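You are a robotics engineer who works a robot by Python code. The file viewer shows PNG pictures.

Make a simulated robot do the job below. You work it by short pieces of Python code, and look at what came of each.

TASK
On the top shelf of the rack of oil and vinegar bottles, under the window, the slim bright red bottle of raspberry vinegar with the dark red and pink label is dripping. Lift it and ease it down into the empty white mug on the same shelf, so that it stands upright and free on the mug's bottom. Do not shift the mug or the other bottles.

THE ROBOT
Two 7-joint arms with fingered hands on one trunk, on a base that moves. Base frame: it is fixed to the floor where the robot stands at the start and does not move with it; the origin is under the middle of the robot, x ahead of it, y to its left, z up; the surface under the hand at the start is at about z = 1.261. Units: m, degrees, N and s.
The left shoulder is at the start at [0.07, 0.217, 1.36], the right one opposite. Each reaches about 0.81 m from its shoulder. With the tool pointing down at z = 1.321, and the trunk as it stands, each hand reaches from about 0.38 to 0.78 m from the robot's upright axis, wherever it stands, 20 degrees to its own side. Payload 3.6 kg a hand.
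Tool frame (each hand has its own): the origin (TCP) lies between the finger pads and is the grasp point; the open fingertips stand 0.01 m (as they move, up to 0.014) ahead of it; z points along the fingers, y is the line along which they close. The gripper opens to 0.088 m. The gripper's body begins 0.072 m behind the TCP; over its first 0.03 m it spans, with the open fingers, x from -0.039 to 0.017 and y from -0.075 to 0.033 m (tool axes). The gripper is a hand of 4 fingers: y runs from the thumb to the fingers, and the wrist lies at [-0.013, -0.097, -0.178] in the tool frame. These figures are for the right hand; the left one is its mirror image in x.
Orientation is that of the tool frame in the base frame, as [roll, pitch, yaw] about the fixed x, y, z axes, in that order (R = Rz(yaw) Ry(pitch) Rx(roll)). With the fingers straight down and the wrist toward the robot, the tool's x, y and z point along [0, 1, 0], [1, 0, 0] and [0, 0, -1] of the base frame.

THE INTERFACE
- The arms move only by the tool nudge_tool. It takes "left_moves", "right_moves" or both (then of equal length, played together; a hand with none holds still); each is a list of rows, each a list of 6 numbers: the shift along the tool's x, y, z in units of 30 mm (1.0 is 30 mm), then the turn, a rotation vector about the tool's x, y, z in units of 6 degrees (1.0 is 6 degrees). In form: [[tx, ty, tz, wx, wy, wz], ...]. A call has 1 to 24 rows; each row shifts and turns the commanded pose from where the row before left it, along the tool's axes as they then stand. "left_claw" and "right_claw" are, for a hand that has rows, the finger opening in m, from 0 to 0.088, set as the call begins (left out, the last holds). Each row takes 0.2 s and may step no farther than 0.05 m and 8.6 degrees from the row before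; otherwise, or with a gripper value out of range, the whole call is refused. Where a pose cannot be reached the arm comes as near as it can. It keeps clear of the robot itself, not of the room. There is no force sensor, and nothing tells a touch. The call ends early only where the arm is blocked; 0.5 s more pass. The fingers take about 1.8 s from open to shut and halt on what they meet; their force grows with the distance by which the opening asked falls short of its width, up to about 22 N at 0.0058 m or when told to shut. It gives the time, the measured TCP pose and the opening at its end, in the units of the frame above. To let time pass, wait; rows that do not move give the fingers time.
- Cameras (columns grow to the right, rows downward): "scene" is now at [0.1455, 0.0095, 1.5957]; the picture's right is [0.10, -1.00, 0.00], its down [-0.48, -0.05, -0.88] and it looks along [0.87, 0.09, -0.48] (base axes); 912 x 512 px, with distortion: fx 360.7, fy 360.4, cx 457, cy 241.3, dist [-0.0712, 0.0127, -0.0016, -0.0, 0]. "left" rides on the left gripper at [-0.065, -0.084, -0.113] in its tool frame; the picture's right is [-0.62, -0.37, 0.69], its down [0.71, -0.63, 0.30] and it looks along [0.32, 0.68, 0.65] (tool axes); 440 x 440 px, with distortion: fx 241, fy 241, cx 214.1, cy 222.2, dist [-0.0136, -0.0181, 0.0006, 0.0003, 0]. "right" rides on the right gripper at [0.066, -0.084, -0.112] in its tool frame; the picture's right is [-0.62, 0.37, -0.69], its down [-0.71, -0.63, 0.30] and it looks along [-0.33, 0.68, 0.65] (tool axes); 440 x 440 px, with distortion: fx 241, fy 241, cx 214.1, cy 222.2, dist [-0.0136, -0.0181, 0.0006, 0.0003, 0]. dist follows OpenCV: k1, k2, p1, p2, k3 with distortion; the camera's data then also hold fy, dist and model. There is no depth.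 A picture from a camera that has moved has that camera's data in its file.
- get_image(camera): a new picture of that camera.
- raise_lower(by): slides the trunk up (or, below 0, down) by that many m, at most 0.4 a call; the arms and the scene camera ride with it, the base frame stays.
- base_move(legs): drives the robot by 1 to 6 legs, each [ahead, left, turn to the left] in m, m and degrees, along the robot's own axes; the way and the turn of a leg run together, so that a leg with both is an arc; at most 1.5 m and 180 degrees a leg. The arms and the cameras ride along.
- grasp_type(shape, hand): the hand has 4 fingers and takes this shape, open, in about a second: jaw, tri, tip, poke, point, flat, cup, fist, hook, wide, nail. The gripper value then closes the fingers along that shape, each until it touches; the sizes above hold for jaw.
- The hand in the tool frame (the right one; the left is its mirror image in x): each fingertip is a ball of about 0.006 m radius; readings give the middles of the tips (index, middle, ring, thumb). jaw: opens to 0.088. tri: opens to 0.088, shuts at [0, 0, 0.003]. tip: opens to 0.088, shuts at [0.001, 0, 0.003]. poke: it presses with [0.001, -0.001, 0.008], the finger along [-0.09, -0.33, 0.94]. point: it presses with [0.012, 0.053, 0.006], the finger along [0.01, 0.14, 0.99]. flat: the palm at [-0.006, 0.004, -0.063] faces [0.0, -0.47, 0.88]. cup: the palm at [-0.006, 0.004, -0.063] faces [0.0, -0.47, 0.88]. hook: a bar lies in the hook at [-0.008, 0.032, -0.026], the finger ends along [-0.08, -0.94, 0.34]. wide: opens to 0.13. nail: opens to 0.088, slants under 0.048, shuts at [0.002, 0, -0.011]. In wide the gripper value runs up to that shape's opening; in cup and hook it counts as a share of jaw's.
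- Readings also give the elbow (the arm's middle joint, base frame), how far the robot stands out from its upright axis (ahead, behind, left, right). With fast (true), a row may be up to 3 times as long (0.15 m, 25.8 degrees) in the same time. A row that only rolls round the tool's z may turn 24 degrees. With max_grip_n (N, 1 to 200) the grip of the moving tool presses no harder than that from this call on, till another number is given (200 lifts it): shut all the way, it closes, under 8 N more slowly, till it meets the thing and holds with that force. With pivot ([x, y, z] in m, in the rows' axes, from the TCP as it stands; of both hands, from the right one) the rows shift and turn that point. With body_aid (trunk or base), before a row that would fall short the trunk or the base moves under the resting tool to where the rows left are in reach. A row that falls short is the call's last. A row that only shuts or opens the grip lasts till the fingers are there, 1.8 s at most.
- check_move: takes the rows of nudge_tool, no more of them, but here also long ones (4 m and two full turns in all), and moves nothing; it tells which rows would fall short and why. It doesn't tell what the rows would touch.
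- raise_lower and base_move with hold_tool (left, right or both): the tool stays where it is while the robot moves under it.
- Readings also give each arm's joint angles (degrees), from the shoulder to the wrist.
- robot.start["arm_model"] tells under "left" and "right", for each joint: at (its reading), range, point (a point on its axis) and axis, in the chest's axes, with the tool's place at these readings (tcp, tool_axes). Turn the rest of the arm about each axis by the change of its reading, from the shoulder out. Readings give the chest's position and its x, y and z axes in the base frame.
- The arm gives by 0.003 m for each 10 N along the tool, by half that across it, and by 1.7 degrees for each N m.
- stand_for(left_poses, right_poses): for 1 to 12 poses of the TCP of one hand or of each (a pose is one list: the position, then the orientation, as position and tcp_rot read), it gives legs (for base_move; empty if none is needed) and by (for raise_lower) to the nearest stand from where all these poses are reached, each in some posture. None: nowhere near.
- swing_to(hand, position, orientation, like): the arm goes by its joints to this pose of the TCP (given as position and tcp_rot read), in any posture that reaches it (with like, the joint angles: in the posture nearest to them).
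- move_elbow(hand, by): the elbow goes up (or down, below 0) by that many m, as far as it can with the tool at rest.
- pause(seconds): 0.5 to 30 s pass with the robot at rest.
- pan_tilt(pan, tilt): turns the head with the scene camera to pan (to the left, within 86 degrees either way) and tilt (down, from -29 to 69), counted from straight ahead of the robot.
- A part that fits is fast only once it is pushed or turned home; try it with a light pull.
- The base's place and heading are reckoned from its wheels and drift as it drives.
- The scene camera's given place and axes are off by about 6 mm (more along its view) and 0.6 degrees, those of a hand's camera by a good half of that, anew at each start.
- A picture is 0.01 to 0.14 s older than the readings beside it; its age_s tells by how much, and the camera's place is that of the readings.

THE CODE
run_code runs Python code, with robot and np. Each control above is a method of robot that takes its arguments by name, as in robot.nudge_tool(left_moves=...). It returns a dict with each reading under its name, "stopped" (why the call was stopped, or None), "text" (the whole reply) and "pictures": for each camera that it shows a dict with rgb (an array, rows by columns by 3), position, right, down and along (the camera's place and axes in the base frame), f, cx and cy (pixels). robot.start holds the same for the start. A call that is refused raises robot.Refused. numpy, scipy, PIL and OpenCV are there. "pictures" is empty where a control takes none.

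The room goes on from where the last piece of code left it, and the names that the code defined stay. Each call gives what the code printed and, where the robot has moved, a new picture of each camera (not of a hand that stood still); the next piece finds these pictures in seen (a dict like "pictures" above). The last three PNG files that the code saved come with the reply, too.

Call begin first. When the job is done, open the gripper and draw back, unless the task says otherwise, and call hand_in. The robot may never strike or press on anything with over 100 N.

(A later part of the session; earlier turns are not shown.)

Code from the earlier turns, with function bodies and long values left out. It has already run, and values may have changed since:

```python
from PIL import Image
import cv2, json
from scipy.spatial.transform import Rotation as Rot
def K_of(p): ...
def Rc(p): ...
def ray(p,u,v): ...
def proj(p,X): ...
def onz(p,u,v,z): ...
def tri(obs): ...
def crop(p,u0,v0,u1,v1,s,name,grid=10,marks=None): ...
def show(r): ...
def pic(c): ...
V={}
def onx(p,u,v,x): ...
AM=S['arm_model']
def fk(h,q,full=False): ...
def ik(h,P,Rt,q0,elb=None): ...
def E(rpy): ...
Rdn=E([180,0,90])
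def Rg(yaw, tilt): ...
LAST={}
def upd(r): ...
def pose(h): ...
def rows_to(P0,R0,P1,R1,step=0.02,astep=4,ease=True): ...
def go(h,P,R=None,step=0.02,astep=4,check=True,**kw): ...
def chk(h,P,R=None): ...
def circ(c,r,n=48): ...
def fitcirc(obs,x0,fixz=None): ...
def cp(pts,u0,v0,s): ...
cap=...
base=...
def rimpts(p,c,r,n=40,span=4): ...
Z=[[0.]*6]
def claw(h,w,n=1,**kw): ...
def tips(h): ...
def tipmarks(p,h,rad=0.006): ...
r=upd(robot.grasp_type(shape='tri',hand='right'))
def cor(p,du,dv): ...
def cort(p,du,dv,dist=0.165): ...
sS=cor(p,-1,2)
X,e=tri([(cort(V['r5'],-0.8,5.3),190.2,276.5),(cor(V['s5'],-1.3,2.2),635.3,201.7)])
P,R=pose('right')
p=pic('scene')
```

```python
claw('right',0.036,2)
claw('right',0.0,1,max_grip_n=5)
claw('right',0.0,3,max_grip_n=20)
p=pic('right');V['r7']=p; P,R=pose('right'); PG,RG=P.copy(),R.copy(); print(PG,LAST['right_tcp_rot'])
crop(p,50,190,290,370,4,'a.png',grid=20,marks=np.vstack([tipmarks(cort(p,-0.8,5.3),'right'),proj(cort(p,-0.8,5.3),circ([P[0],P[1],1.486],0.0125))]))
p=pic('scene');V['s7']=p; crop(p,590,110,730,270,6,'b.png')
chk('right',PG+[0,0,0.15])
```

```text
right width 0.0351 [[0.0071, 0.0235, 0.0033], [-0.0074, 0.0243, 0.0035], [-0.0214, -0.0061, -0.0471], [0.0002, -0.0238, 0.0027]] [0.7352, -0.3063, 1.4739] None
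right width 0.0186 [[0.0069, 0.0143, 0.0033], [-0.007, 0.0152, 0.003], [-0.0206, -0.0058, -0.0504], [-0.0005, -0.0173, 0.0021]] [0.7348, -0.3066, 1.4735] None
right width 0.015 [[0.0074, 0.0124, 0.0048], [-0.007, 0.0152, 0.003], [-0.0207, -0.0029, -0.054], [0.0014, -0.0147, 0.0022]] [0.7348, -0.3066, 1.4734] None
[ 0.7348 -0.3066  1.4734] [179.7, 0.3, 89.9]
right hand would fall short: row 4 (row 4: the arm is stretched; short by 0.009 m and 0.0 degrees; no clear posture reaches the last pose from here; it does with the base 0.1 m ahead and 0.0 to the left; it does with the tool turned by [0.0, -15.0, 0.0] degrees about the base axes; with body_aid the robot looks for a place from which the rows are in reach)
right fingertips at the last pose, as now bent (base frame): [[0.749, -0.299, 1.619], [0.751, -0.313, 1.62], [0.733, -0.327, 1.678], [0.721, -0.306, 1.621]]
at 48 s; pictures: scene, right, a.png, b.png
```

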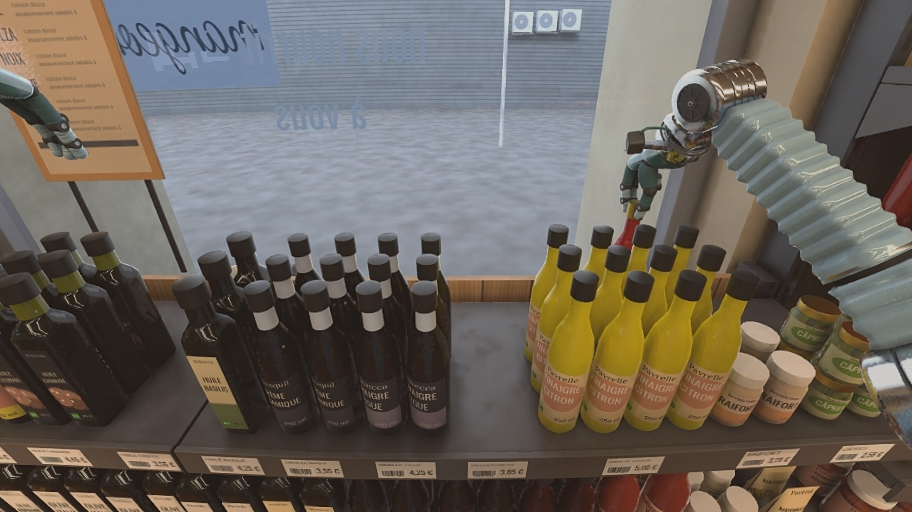

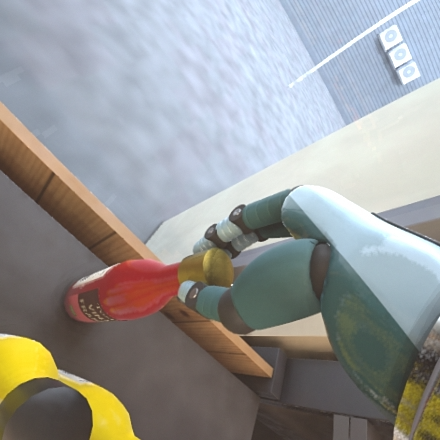

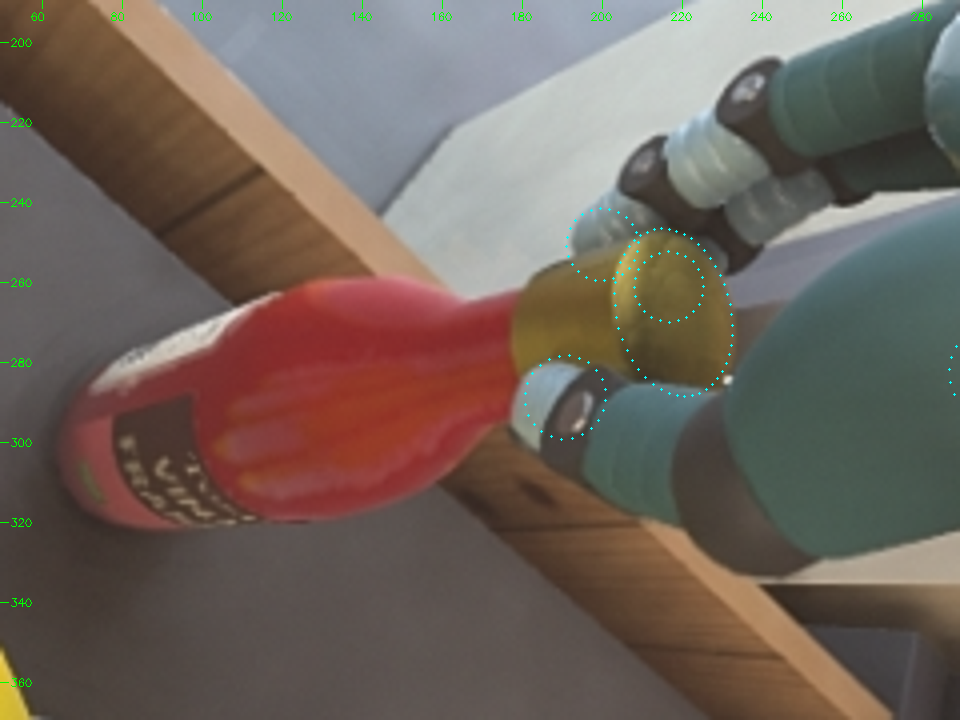

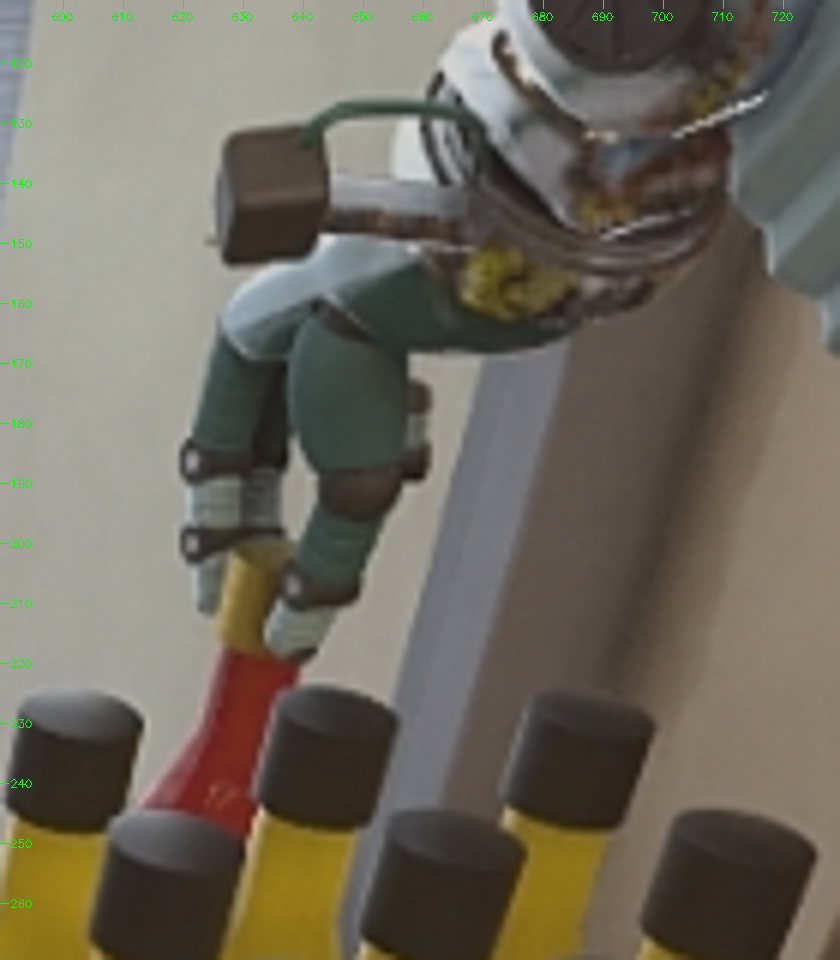

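```python
go('right',PG+[0,0,0.02],RG,step=0.004)
print(LAST['right_grip_width'],LAST['right_fingertips'])
p=pic('right');V['r8']=p
crop(p,50,190,290,370,4,'a.png',grid=20)
p=pic('scene');V['s8']=p; crop(p,590,110,730,270,6,'b.png')
```

```text
right at [ 0.7338 -0.3059  1.4917] err [-1.   0.7 -1.7] ang 0.1 elbow [0.38, -0.3961, 1.4851] chest [0.0827, -0.0293, 1.4454]
0.0135 [[0.0084, 0.0116, 0.0029], [-0.0058, 0.0152, 0.0041], [-0.0207, -0.0029, -0.054], [0.0014, -0.0147, 0.0022]]
at 51 s; pictures: scene, right, a.png, b.png
```

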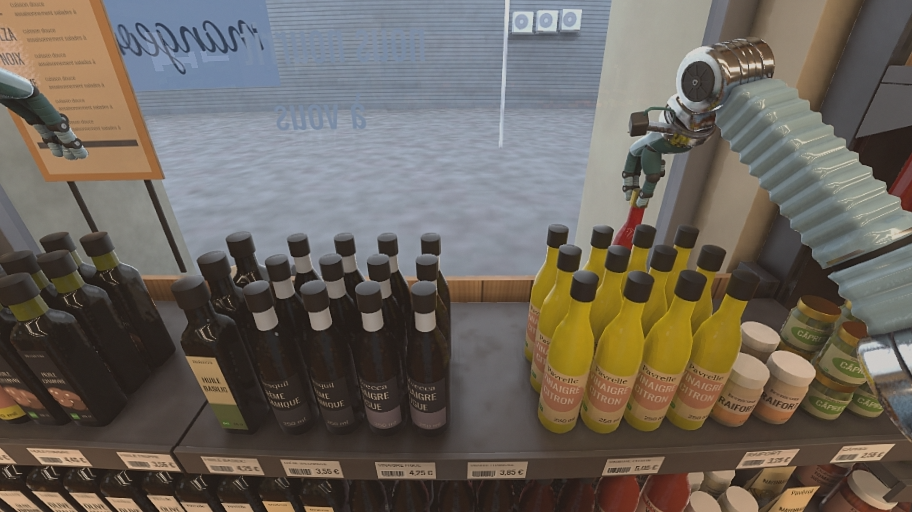

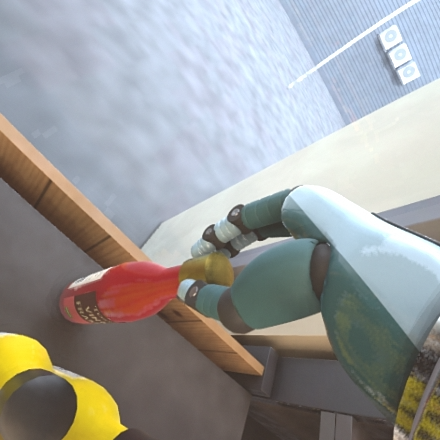

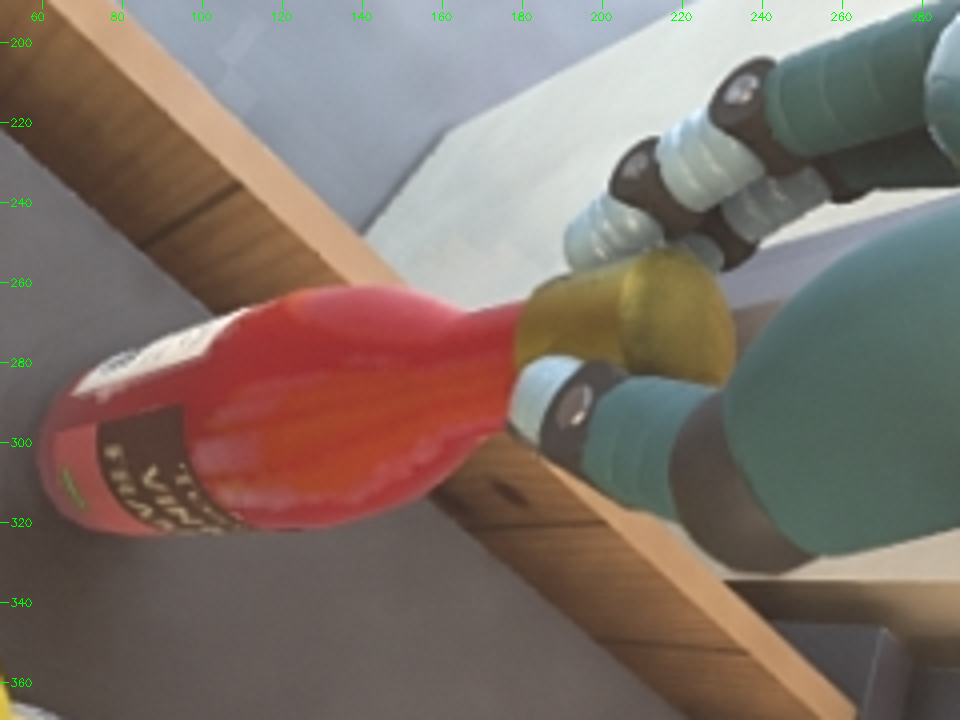

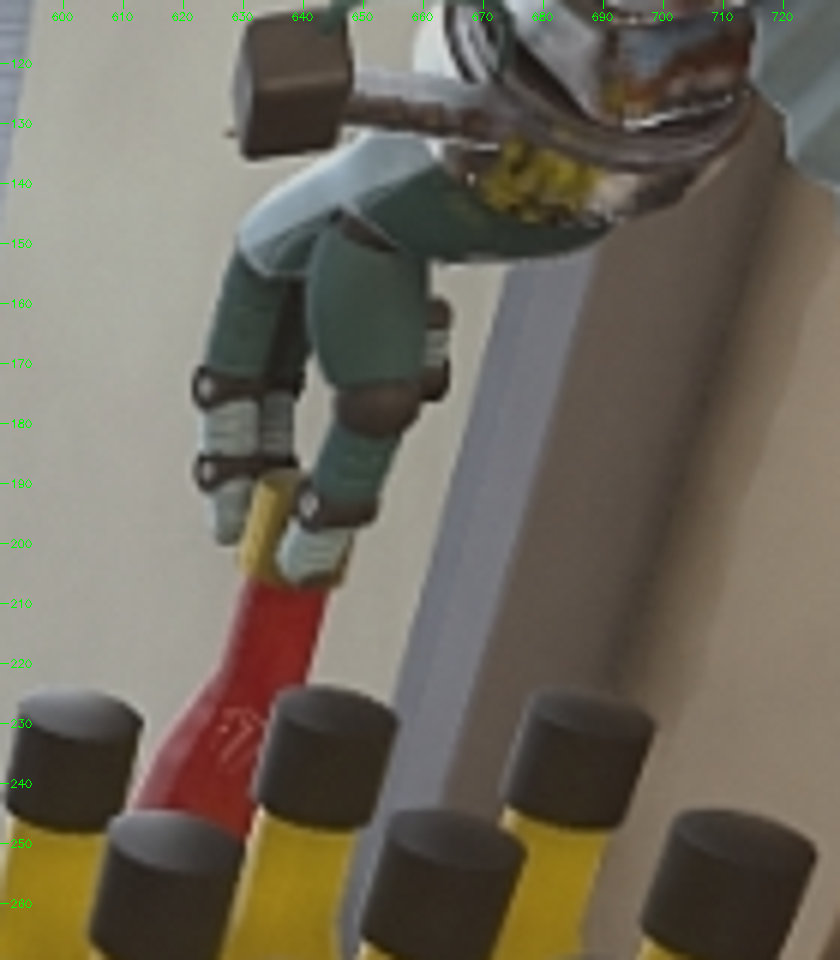

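```python
go('right',PG+[0,0,0.005],RG,step=0.004)
ims=[V['r7']['rgb'],V['r8']['rgb']]
for i in range(4):
    p=pic('right');ims.append(p['rgb']);print(LAST['time_s'],LAST['right_grip_width'],LAST['right_fingertips'],LAST['right_position'])
    if i<3: upd(robot.pause(seconds=2))
def sheet(ims,box,s,name,cols=2):
    u0,v0,u1,v1=box; t=[cv2.resize(i[v0:v1,u0:u1],None,fx=s,fy=s,interpolation=cv2.INTER_CUBIC) for i in ims]
    while len(t)%cols: t.append(0*t[0])
    Image.fromarray(np.vstack([np.hstack(t[i:i+cols]) for i in range(0,len(t),cols)])).save(name)
sheet(ims,(45,215,255,335),3,'a.png')
```

```text
right at [ 0.7376 -0.3065  1.4801] err [2.8 0.1 1.7] ang 0.2 elbow [0.3821, -0.4029, 1.4814] chest [0.083, -0.0293, 1.4454]
52.3 0.0134 [[0.0084, 0.0116, 0.0029], [-0.0058, 0.0152, 0.0041], [-0.0207, -0.0029, -0.054], [0.0014, -0.0147, 0.0022]] [0.7376, -0.3065, 1.4801]
54.3 0.0146 [[0.0084, 0.0116, 0.0029], [-0.0075, 0.0149, 0.0027], [-0.0207, -0.0029, -0.054], [0.0018, -0.0145, 0.0028]] [0.7374, -0.3065, 1.4803]
56.3 0.0127 [[0.008, 0.0086, 0.0028], [-0.004, 0.0151, 0.004], [-0.0207, -0.0029, -0.054], [-0.0017, -0.0145, 0.0016]] [0.7374, -0.3067, 1.4802]
58.3 0.0 [[0.0075, 0.0022, 0.0028], [-0.0071, 0.0038, 0.003], [-0.0209, -0.0054, -0.0466], [-0.001, -0.0044, 0.0018]] [0.7338, -0.3054, 1.4822]
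at 59 s; pictures: scene, right, a.png
```

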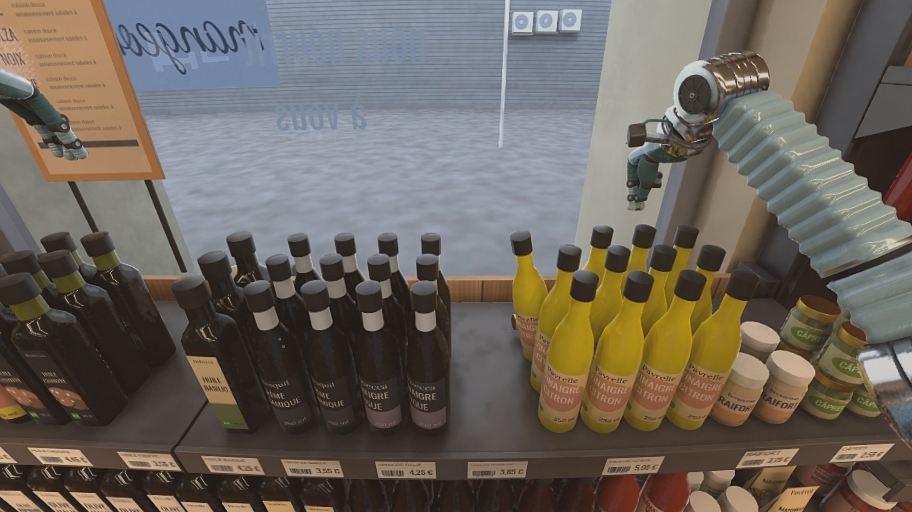

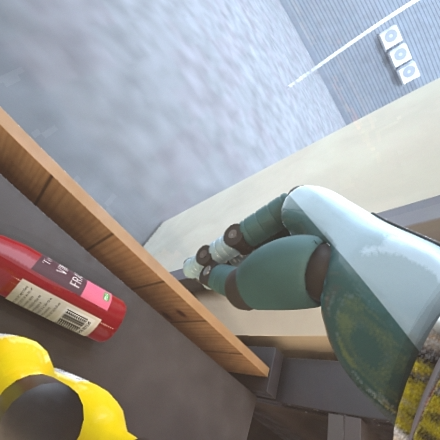

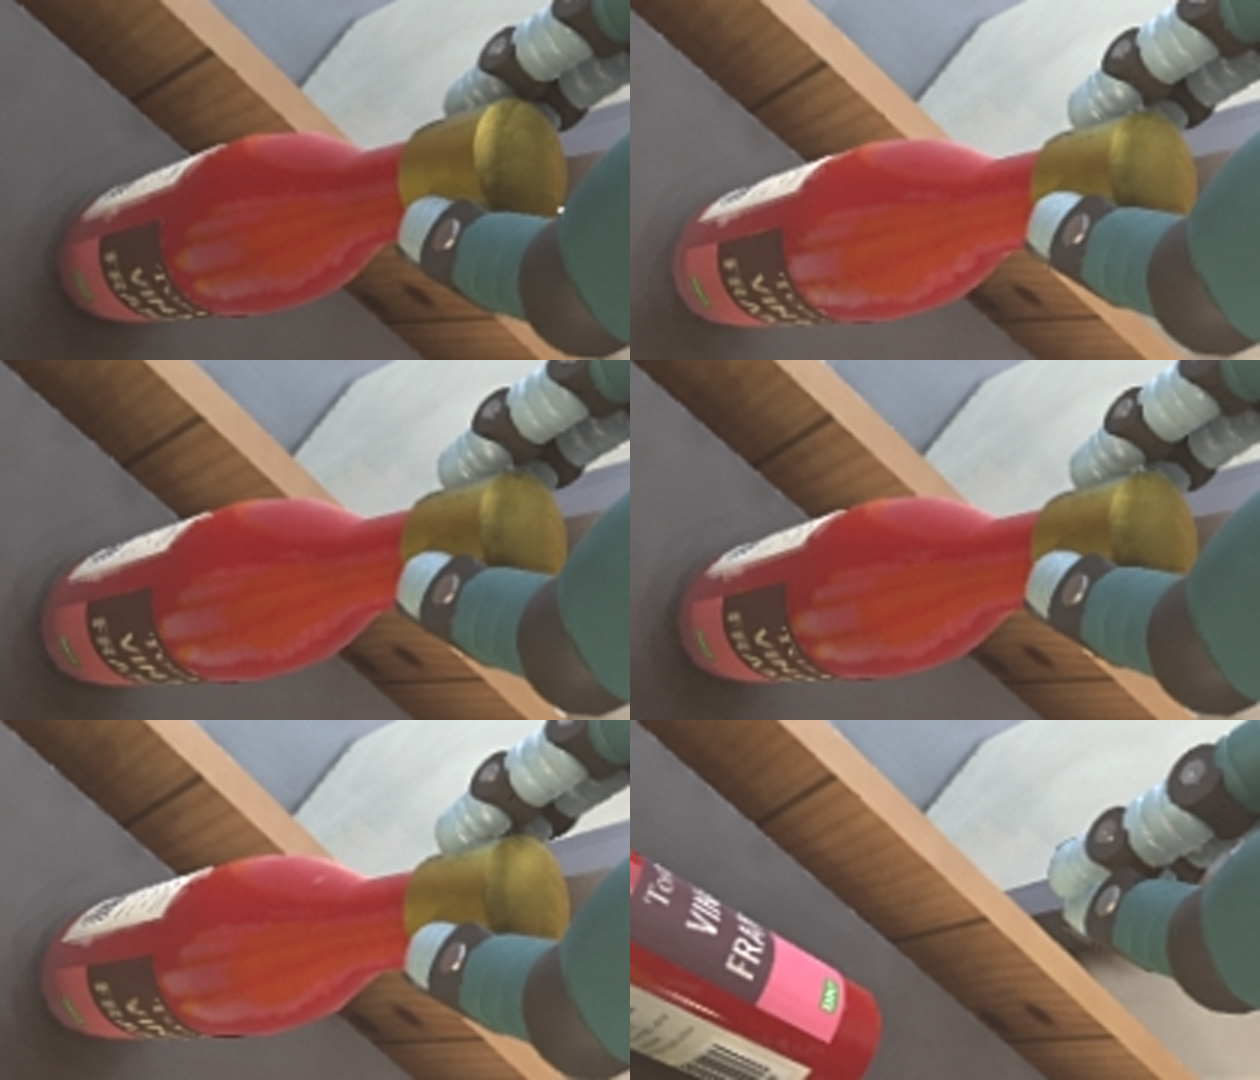

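```python
V['s9']=seen['scene']
upd(robot.pause(seconds=2))
p=pic('scene');V['s10']=p
sheet([V['s8']['rgb'],V['s9']['rgb'],p['rgb']],(440,200,680,440),3,'a.png')
```

```text
at 63 s; pictures: scene, a.png
```

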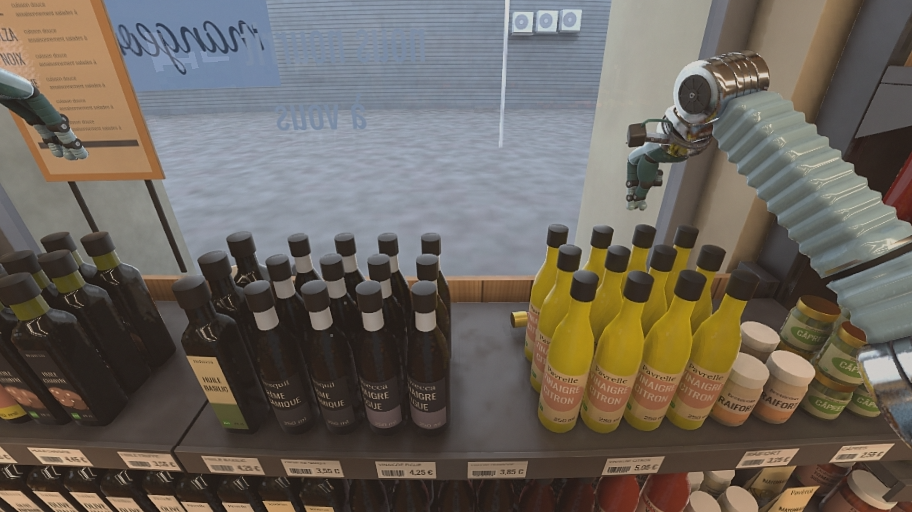

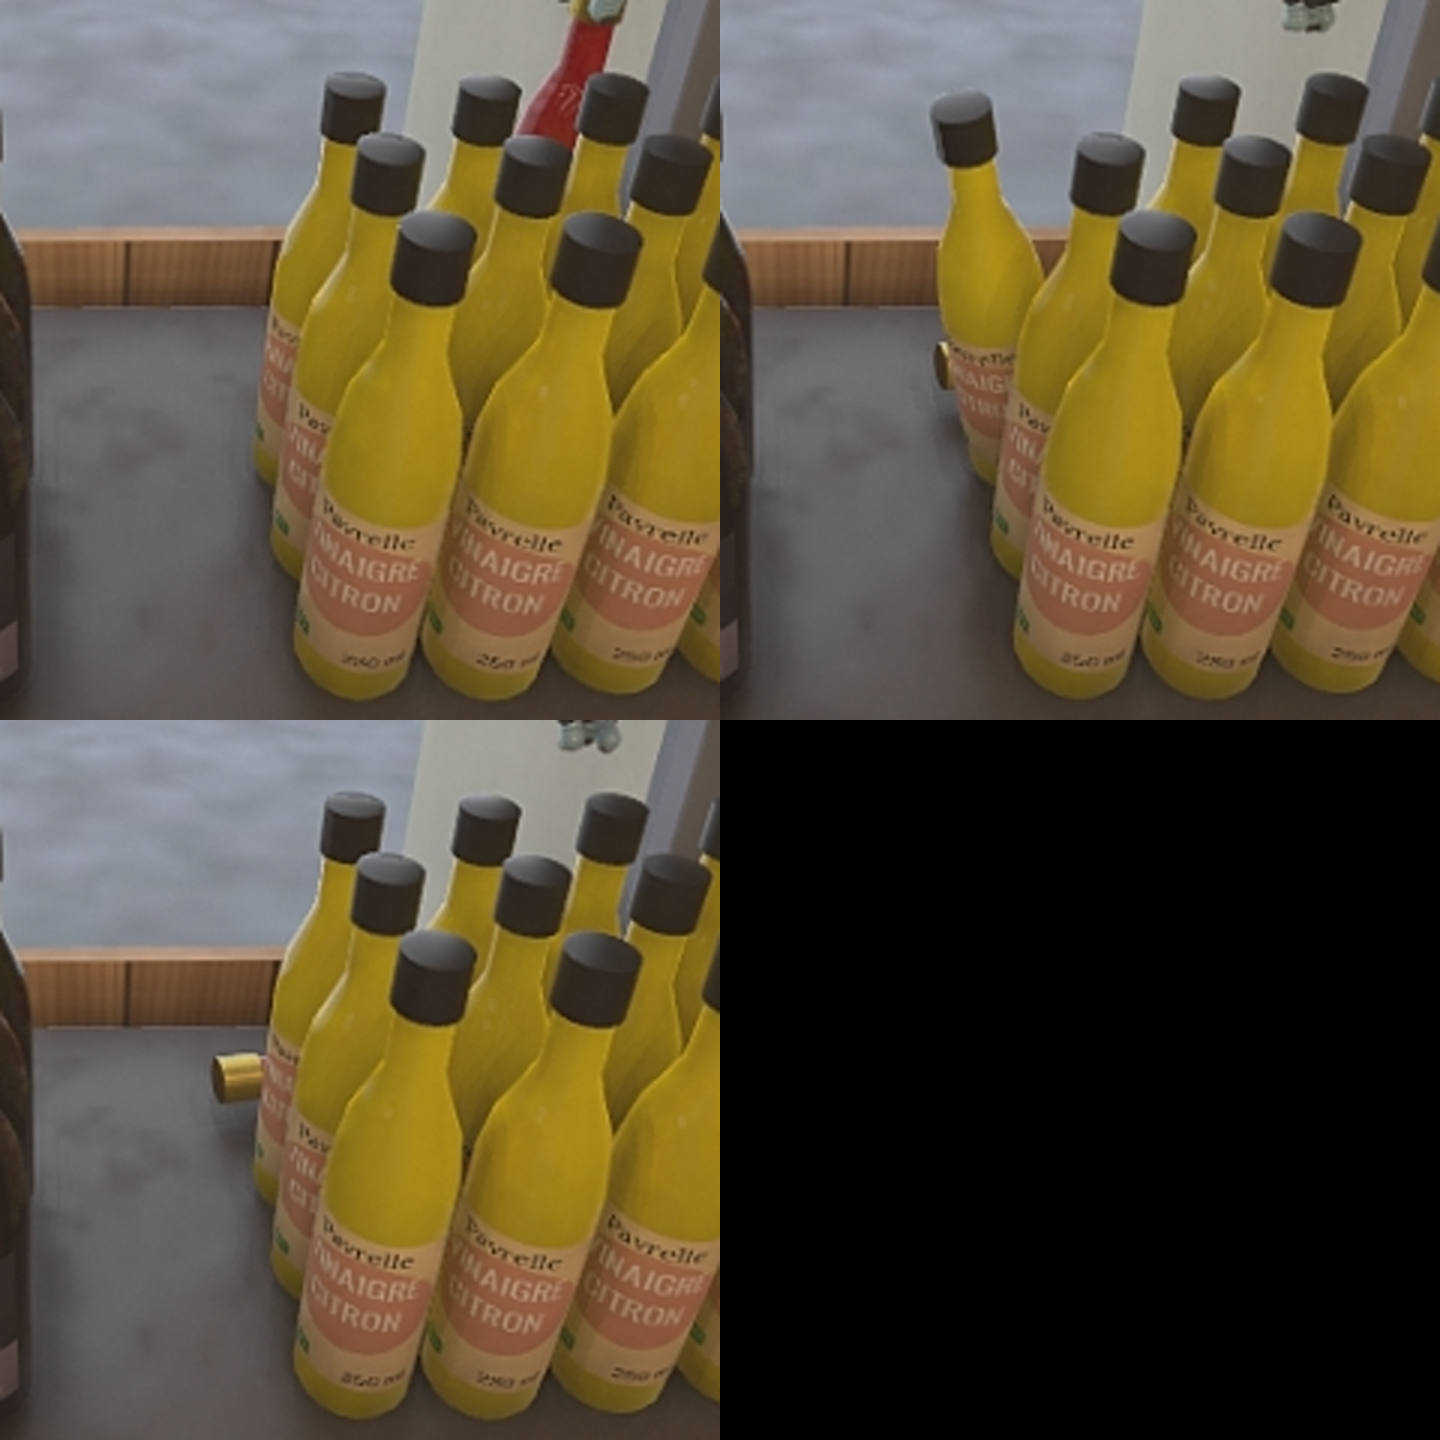

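```python
go('right',[0.73,-0.30,1.55],Rdn)
claw('right',0.088,1)
upd(robot.grasp_type(shape='jaw',hand='right'))
go('right',[0.73,-0.19,1.55],Rdn); V['r10']=pic('right')
go('right',[0.73,-0.09,1.55],Rdn); V['r11']=pic('right')
sheet([V['r10']['rgb'],V['r11']['rgb']],(0,0,440,440),2,'a.png')
```

```text
right at [ 0.7321 -0.301   1.5481] err [ 2.1 -1.  -1.9] ang 0.41 elbow [0.391, -0.3671, 1.5204] chest [0.0817, -0.0312, 1.445]
right width 0.0874 [[0.0076, 0.0488, 0.003], [-0.0069, 0.0497, 0.0034], [-0.0212, -0.0061, -0.0455], [0.0, -0.0501, 0.0009]] [0.7318, -0.3009, 1.5484] None
right at [ 0.7292 -0.19    1.5516] err [-0.8  0.   1.6] ang 0.54 elbow [0.4063, -0.3237, 1.5311] chest [0.0814, -0.0291, 1.4462]
right at [ 0.7294 -0.0895  1.5468] err [-0.6  0.5 -3.2] ang 0.37 elbow [0.4102, -0.2517, 1.5446] chest [0.0813, -0.0288, 1.4462]
at 74 s; pictures: scene, right, a.png
```

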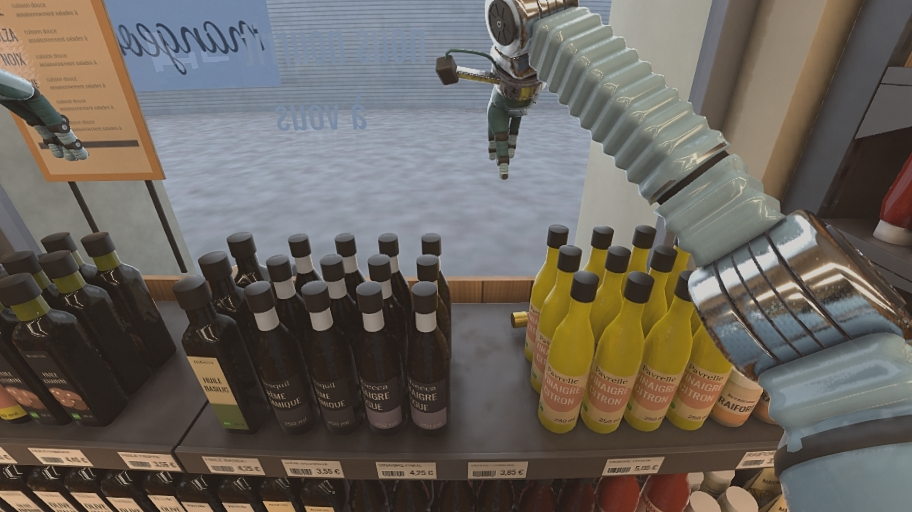

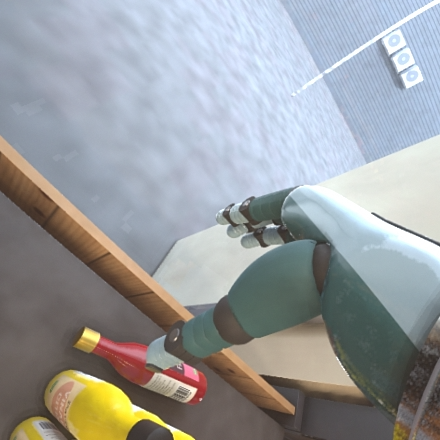

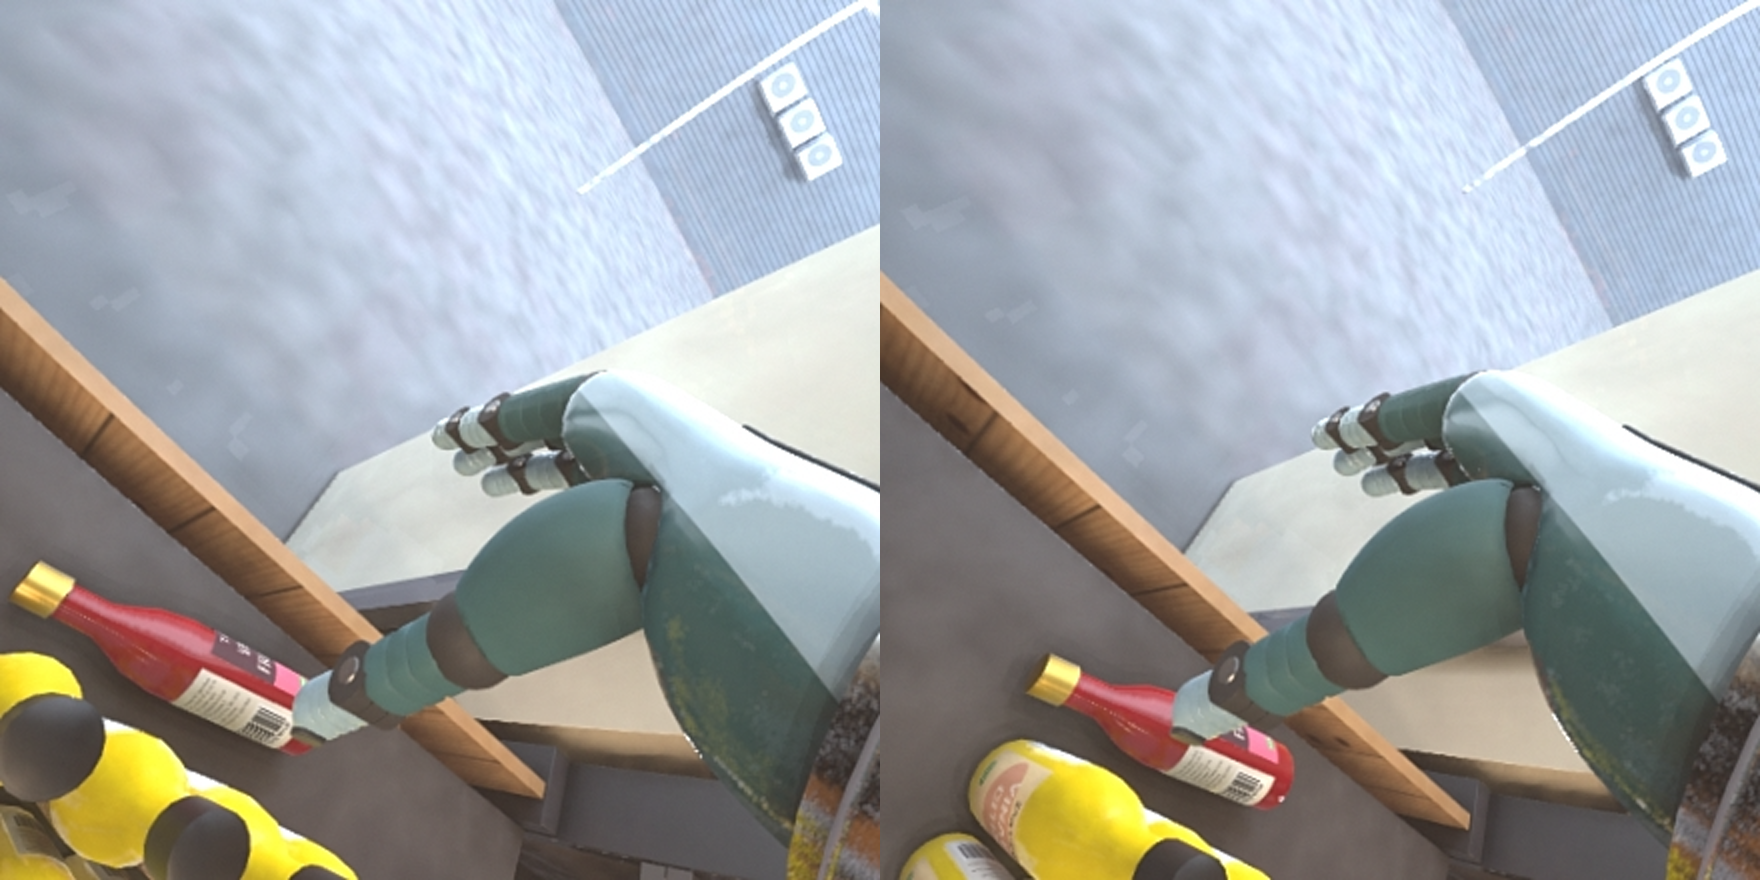

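```python
def RC(p):
    q=cort(p,-0.8,5.3); q['position']=q['position']+0.006*p['along']; return q
a,b=RC(V['r10']),RC(V['r11'])
print('cap end',tri([(a,13,290),(b,80,337)]),onz(a,13,290,1.285),onz(b,80,337,1.285))
print('base',onz(b,200,388,1.285))
def topview(p,z,x0=0.45,x1=0.85,y0=-0.45,y1=0.1,res=0.0005):
    xs=np.arange(x1,x0,-res);ys=np.arange(y1,y0,-res)
    X,Y=np.meshgrid(xs,ys,indexing='ij');W=np.stack([X.ravel(),Y.ravel(),np.full(X.size,z)],1)
    Xc=(W-p['position'])@Rc(p);x=Xc[:,0]/Xc[:,2];y=Xc[:,1]/Xc[:,2];r2=x*x+y*y;k=p['dist']
    f=1+k[0]*r2+k[1]*r2*r2;u=p['f']*x*f+p['cx'];v=p['fy']*y*f+p['cy'];bad=(Xc[:,2]<0.01)|(r2>2.6);u[bad]=-10
    im=cv2.remap(p['rgb'],u.reshape(X.shape).astype(np.float32),v.reshape(X.shape).astype(np.float32),cv2.INTER_CUBIC)
    for xx in np.arange(np.ceil(x0/0.05)*0.05,x1,0.05):
        i=int((x1-xx)/res);cv2.line(im,(0,i),(im.shape[1],i),(0,255,0),1);cv2.putText(im,'%.2f'%xx,(2,i-3),0,.4,(0,255,0),1)
    for yy in np.arange(np.ceil(y0/0.05)*0.05,y1,0.05):
        j=int((y1-yy)/res);cv2.line(im,(j,0),(j,im.shape[0]),(0,255,0),1);cv2.putText(im,'%.2f'%yy,(j+2,12),0,.4,(0,255,0),1)
    return im
Image.fromarray(np.vstack([topview(a,1.285,0.58,0.85),topview(b,1.285,0.58,0.85)])).save('a.png')
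s=V['s10']
for uv in [(582,274),(637,274),(689,273),(743,272),(568,247),(618,249),(663,248),(713,248),(558,227),(603,228),(644,227),(687,228)]: print('yellow',onz(s,*uv,1.48))
for uv in [(425,285),(429,258),(431,236),(370,285),(188,280),(241,235)]: print('dark',onz(s,*uv,1.472))
print('rail foot',onz(s,490,302,1.261),'rail top',onx(s,490,280,0.772))
```

```text
cap end (array([ 0.7042, -0.1249,  1.2885]), array([0.0007, 0.0007])) [ 0.7055 -0.1249  1.285 ] [ 0.704  -0.1258  1.285 ]
base [ 0.7422 -0.349   1.285 ]
yellow [ 0.5372 -0.1594  1.48  ]
yellow [ 0.5364 -0.2175  1.48  ]
yellow [ 0.5372 -0.275   1.48  ]
yellow [ 0.5379 -0.3368  1.48  ]
yellow [ 0.5952 -0.1607  1.48  ]
yellow [ 0.5899 -0.2186  1.48  ]
yellow [ 0.5918 -0.2744  1.48  ]
yellow [ 0.5912 -0.337   1.48  ]
yellow [ 0.6494 -0.1624  1.48  ]
yellow [ 0.6463 -0.2212  1.48  ]
yellow [ 0.6493 -0.278   1.48  ]
yellow [ 0.6462 -0.3361  1.48  ]
dark [0.5301 0.0021 1.472 ]
dark [0.5841 0.0015 1.472 ]
dark [0.6397 0.0026 1.472 ]
dark [0.5299 0.0582 1.472 ]
dark [0.5364 0.2573 1.472 ]
dark [0.643  0.2548 1.472 ]
rail foot [ 0.7769 -0.0937  1.261 ] rail top [ 0.772  -0.0909  1.3146]
at 74 s; pictures: a.png
```

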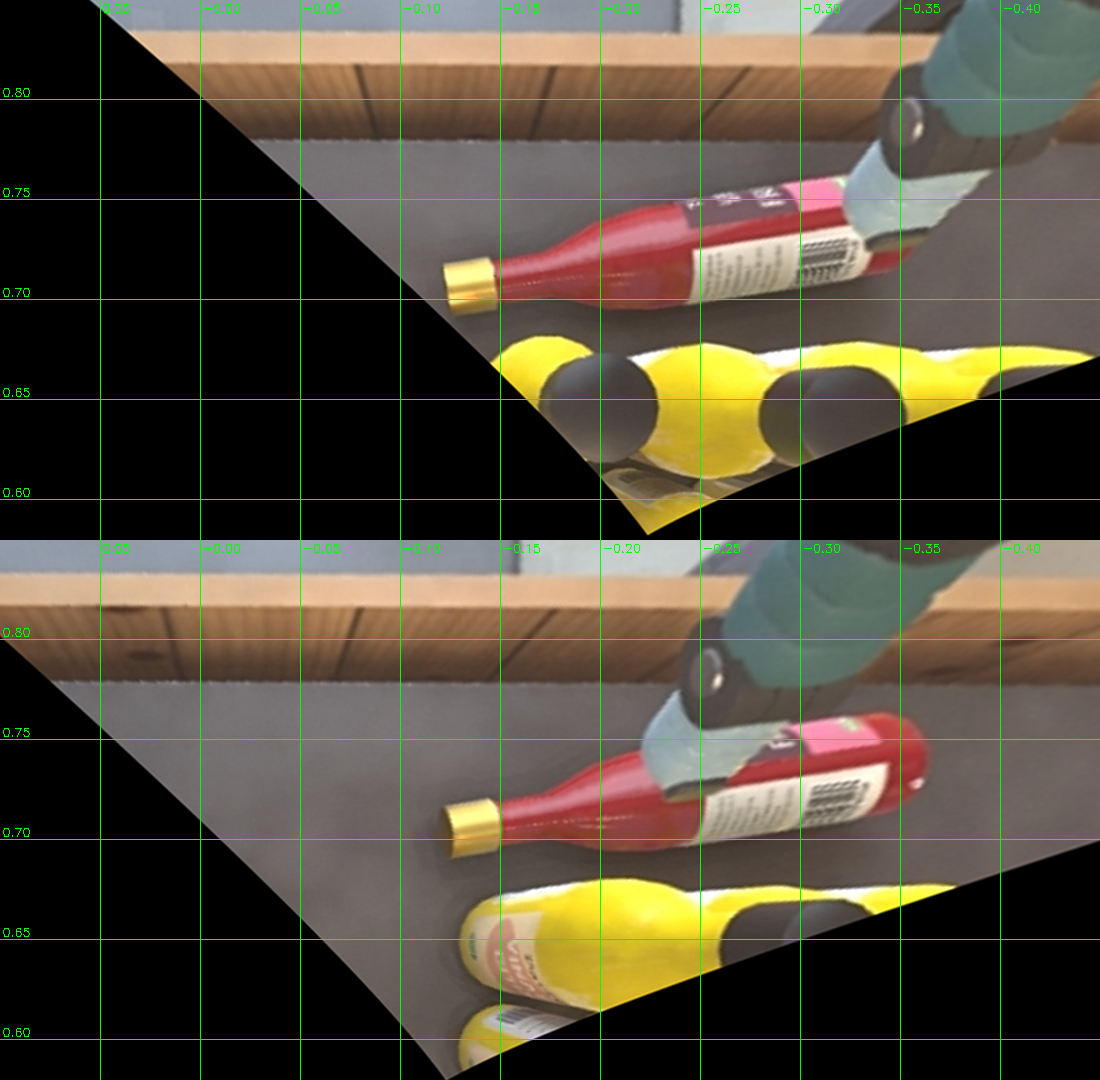

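```python
upd(robot.pan_tilt(pan=-10,tilt=5))
def chest(): return np.array(LAST['chest position']),np.array(LAST['chest axes']).T
def seg(a,b,ra,rb=None,n=None):
    a=np.array(a,float);b=np.array(b,float);rb=ra if rb is None else rb
    n=n or max(2,int(np.linalg.norm(b-a)/(0.6*min(ra,rb)))+1);t=np.linspace(0,1,n)[:,None]
    return np.hstack([a+(b-a)*t,ra+(rb-ra)*t])
def hand_spheres(w):
    y=w/2+0.006;S_=[]
    for x,dz in ((0.005,0),(-0.009,0),(-0.023,-0.003)):
        S_.append(seg([x,y,0.003+dz],[x,y+0.004,-0.025],0.0065,0.0075)); S_.append(seg([x,y+0.004,-0.025],[x,0.022,-0.064],0.0075,0.008))
    S_.append(seg([0,-y,0.002],[0,-y-0.003,-0.03],0.0075,0.010)); S_.append(seg([0,-y-0.003,-0.03],[0.003,-0.03,-0.07],0.011,0.015))
    for x in (0.003,-0.012,-0.026): S_.append(seg([x,0.018,-0.07],[x,-0.035,-0.102],0.014,0.016))
    nf=sum(len(s) for s in S_)
    ax=np.array([0,0.6,0.8]);j7=np.array([-0.013,-0.064,-0.134]);e2=np.array([0,0.8,-0.6])
    for s in (0.03,0.012,-0.008):
        an=np.linspace(0,6.283,12,endpoint=False)
        S_.append(np.hstack([j7+s*ax+0.026*(np.outer(np.cos(an),[1,0,0])+np.outer(np.sin(an),e2)),np.full((12,1),0.011)]))
    S_.append(seg([0.02,-0.07,-0.12],[0.066,-0.086,-0.118],0.007))
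    S_.append(np.array([[0.069,-0.092,-0.12,0.022]]))
    return np.vstack(S_)
def ax6(h,q):
    m=AM[h];R=np.eye(3)
    for i in range(5):
        a=np.array(m['axis'][i]);R=R@Rot.from_rotvec(a/np.linalg.norm(a)*np.radians(q[i]-m['at'][i])).as_matrix()
    return R@np.array(m['axis'][5])
def arm_spheres(q,C,RCh,h='right'):
    P,R,pts=fk(h,q,True);a6=ax6(h,q);W=pts[5]
    S_=[seg(W-0.014*a6,W+0.014*a6,0.038,n=3),seg(W,pts[4],0.037,0.046),seg(pts[4],pts[3],0.046,0.056),seg(pts[3],pts[1],0.056,0.06)]
    S_=np.vstack(S_);S_[:,:3]=S_[:,:3]@RCh.T+C;return S_
def world_hand(P,R,w):
    H=hand_spheres(w).copy();H[:,:3]=H[:,:3]@R.T+P;return H
def drawsph(p,Sp,s=2,name='a.png',box=None):
    im=cv2.resize(p['rgb'],None,fx=s,fy=s,interpolation=cv2.INTER_CUBIC);m=np.zeros(im.shape[:2],np.uint8)
    an=np.linspace(0,6.283,20,endpoint=False)
    for x,y,z,r in Sp:
        t=np.array([x,y,z]);d=t-p['position'];L=np.linalg.norm(d);d/=L
        if d@p['along']<0.55: continue
        a=np.cross(d,[0,0,1.]);a/=np.linalg.norm(a);b=np.cross(d,a)
        q=proj(p,t+r*(np.outer(np.cos(an),a)+np.outer(np.sin(an),b)));cv2.fillPoly(m,[((q+.5)*s).astype(np.int32)],255)
    cs,_=cv2.findContours(m,cv2.RETR_LIST,cv2.CHAIN_APPROX_NONE);cv2.drawContours(im,cs,-1,(255,0,255),1)
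    if box: im=im[box[1]*s:box[3]*s,box[0]*s:box[2]*s]
    Image.fromarray(im).save(name)
def nowsph(w=None):
    return np.vstack([world_hand(*pose('right'),LAST['right_grip_width'] if w is None else w),arm_spheres(np.array(LAST['right_joint angles']),*chest())])
p=pic('scene');drawsph(cor(p,-1,2),nowsph(),3,'a.png',(330,60,800,480))
# left camera as side view
go('left',[0.56,0.33,1.62],Rg(-70,0))
p=pic('left');drawsph(p,nowsph(),3,'b.png')
```

```text
left at [0.5613 0.3312 1.6191] err [ 1.3  1.2 -0.9] ang 0.33 elbow [0.2791, 0.3751, 1.6094] chest [0.0814, -0.0292, 1.4462]
at 80 s; pictures: scene, left, a.png, b.png
```

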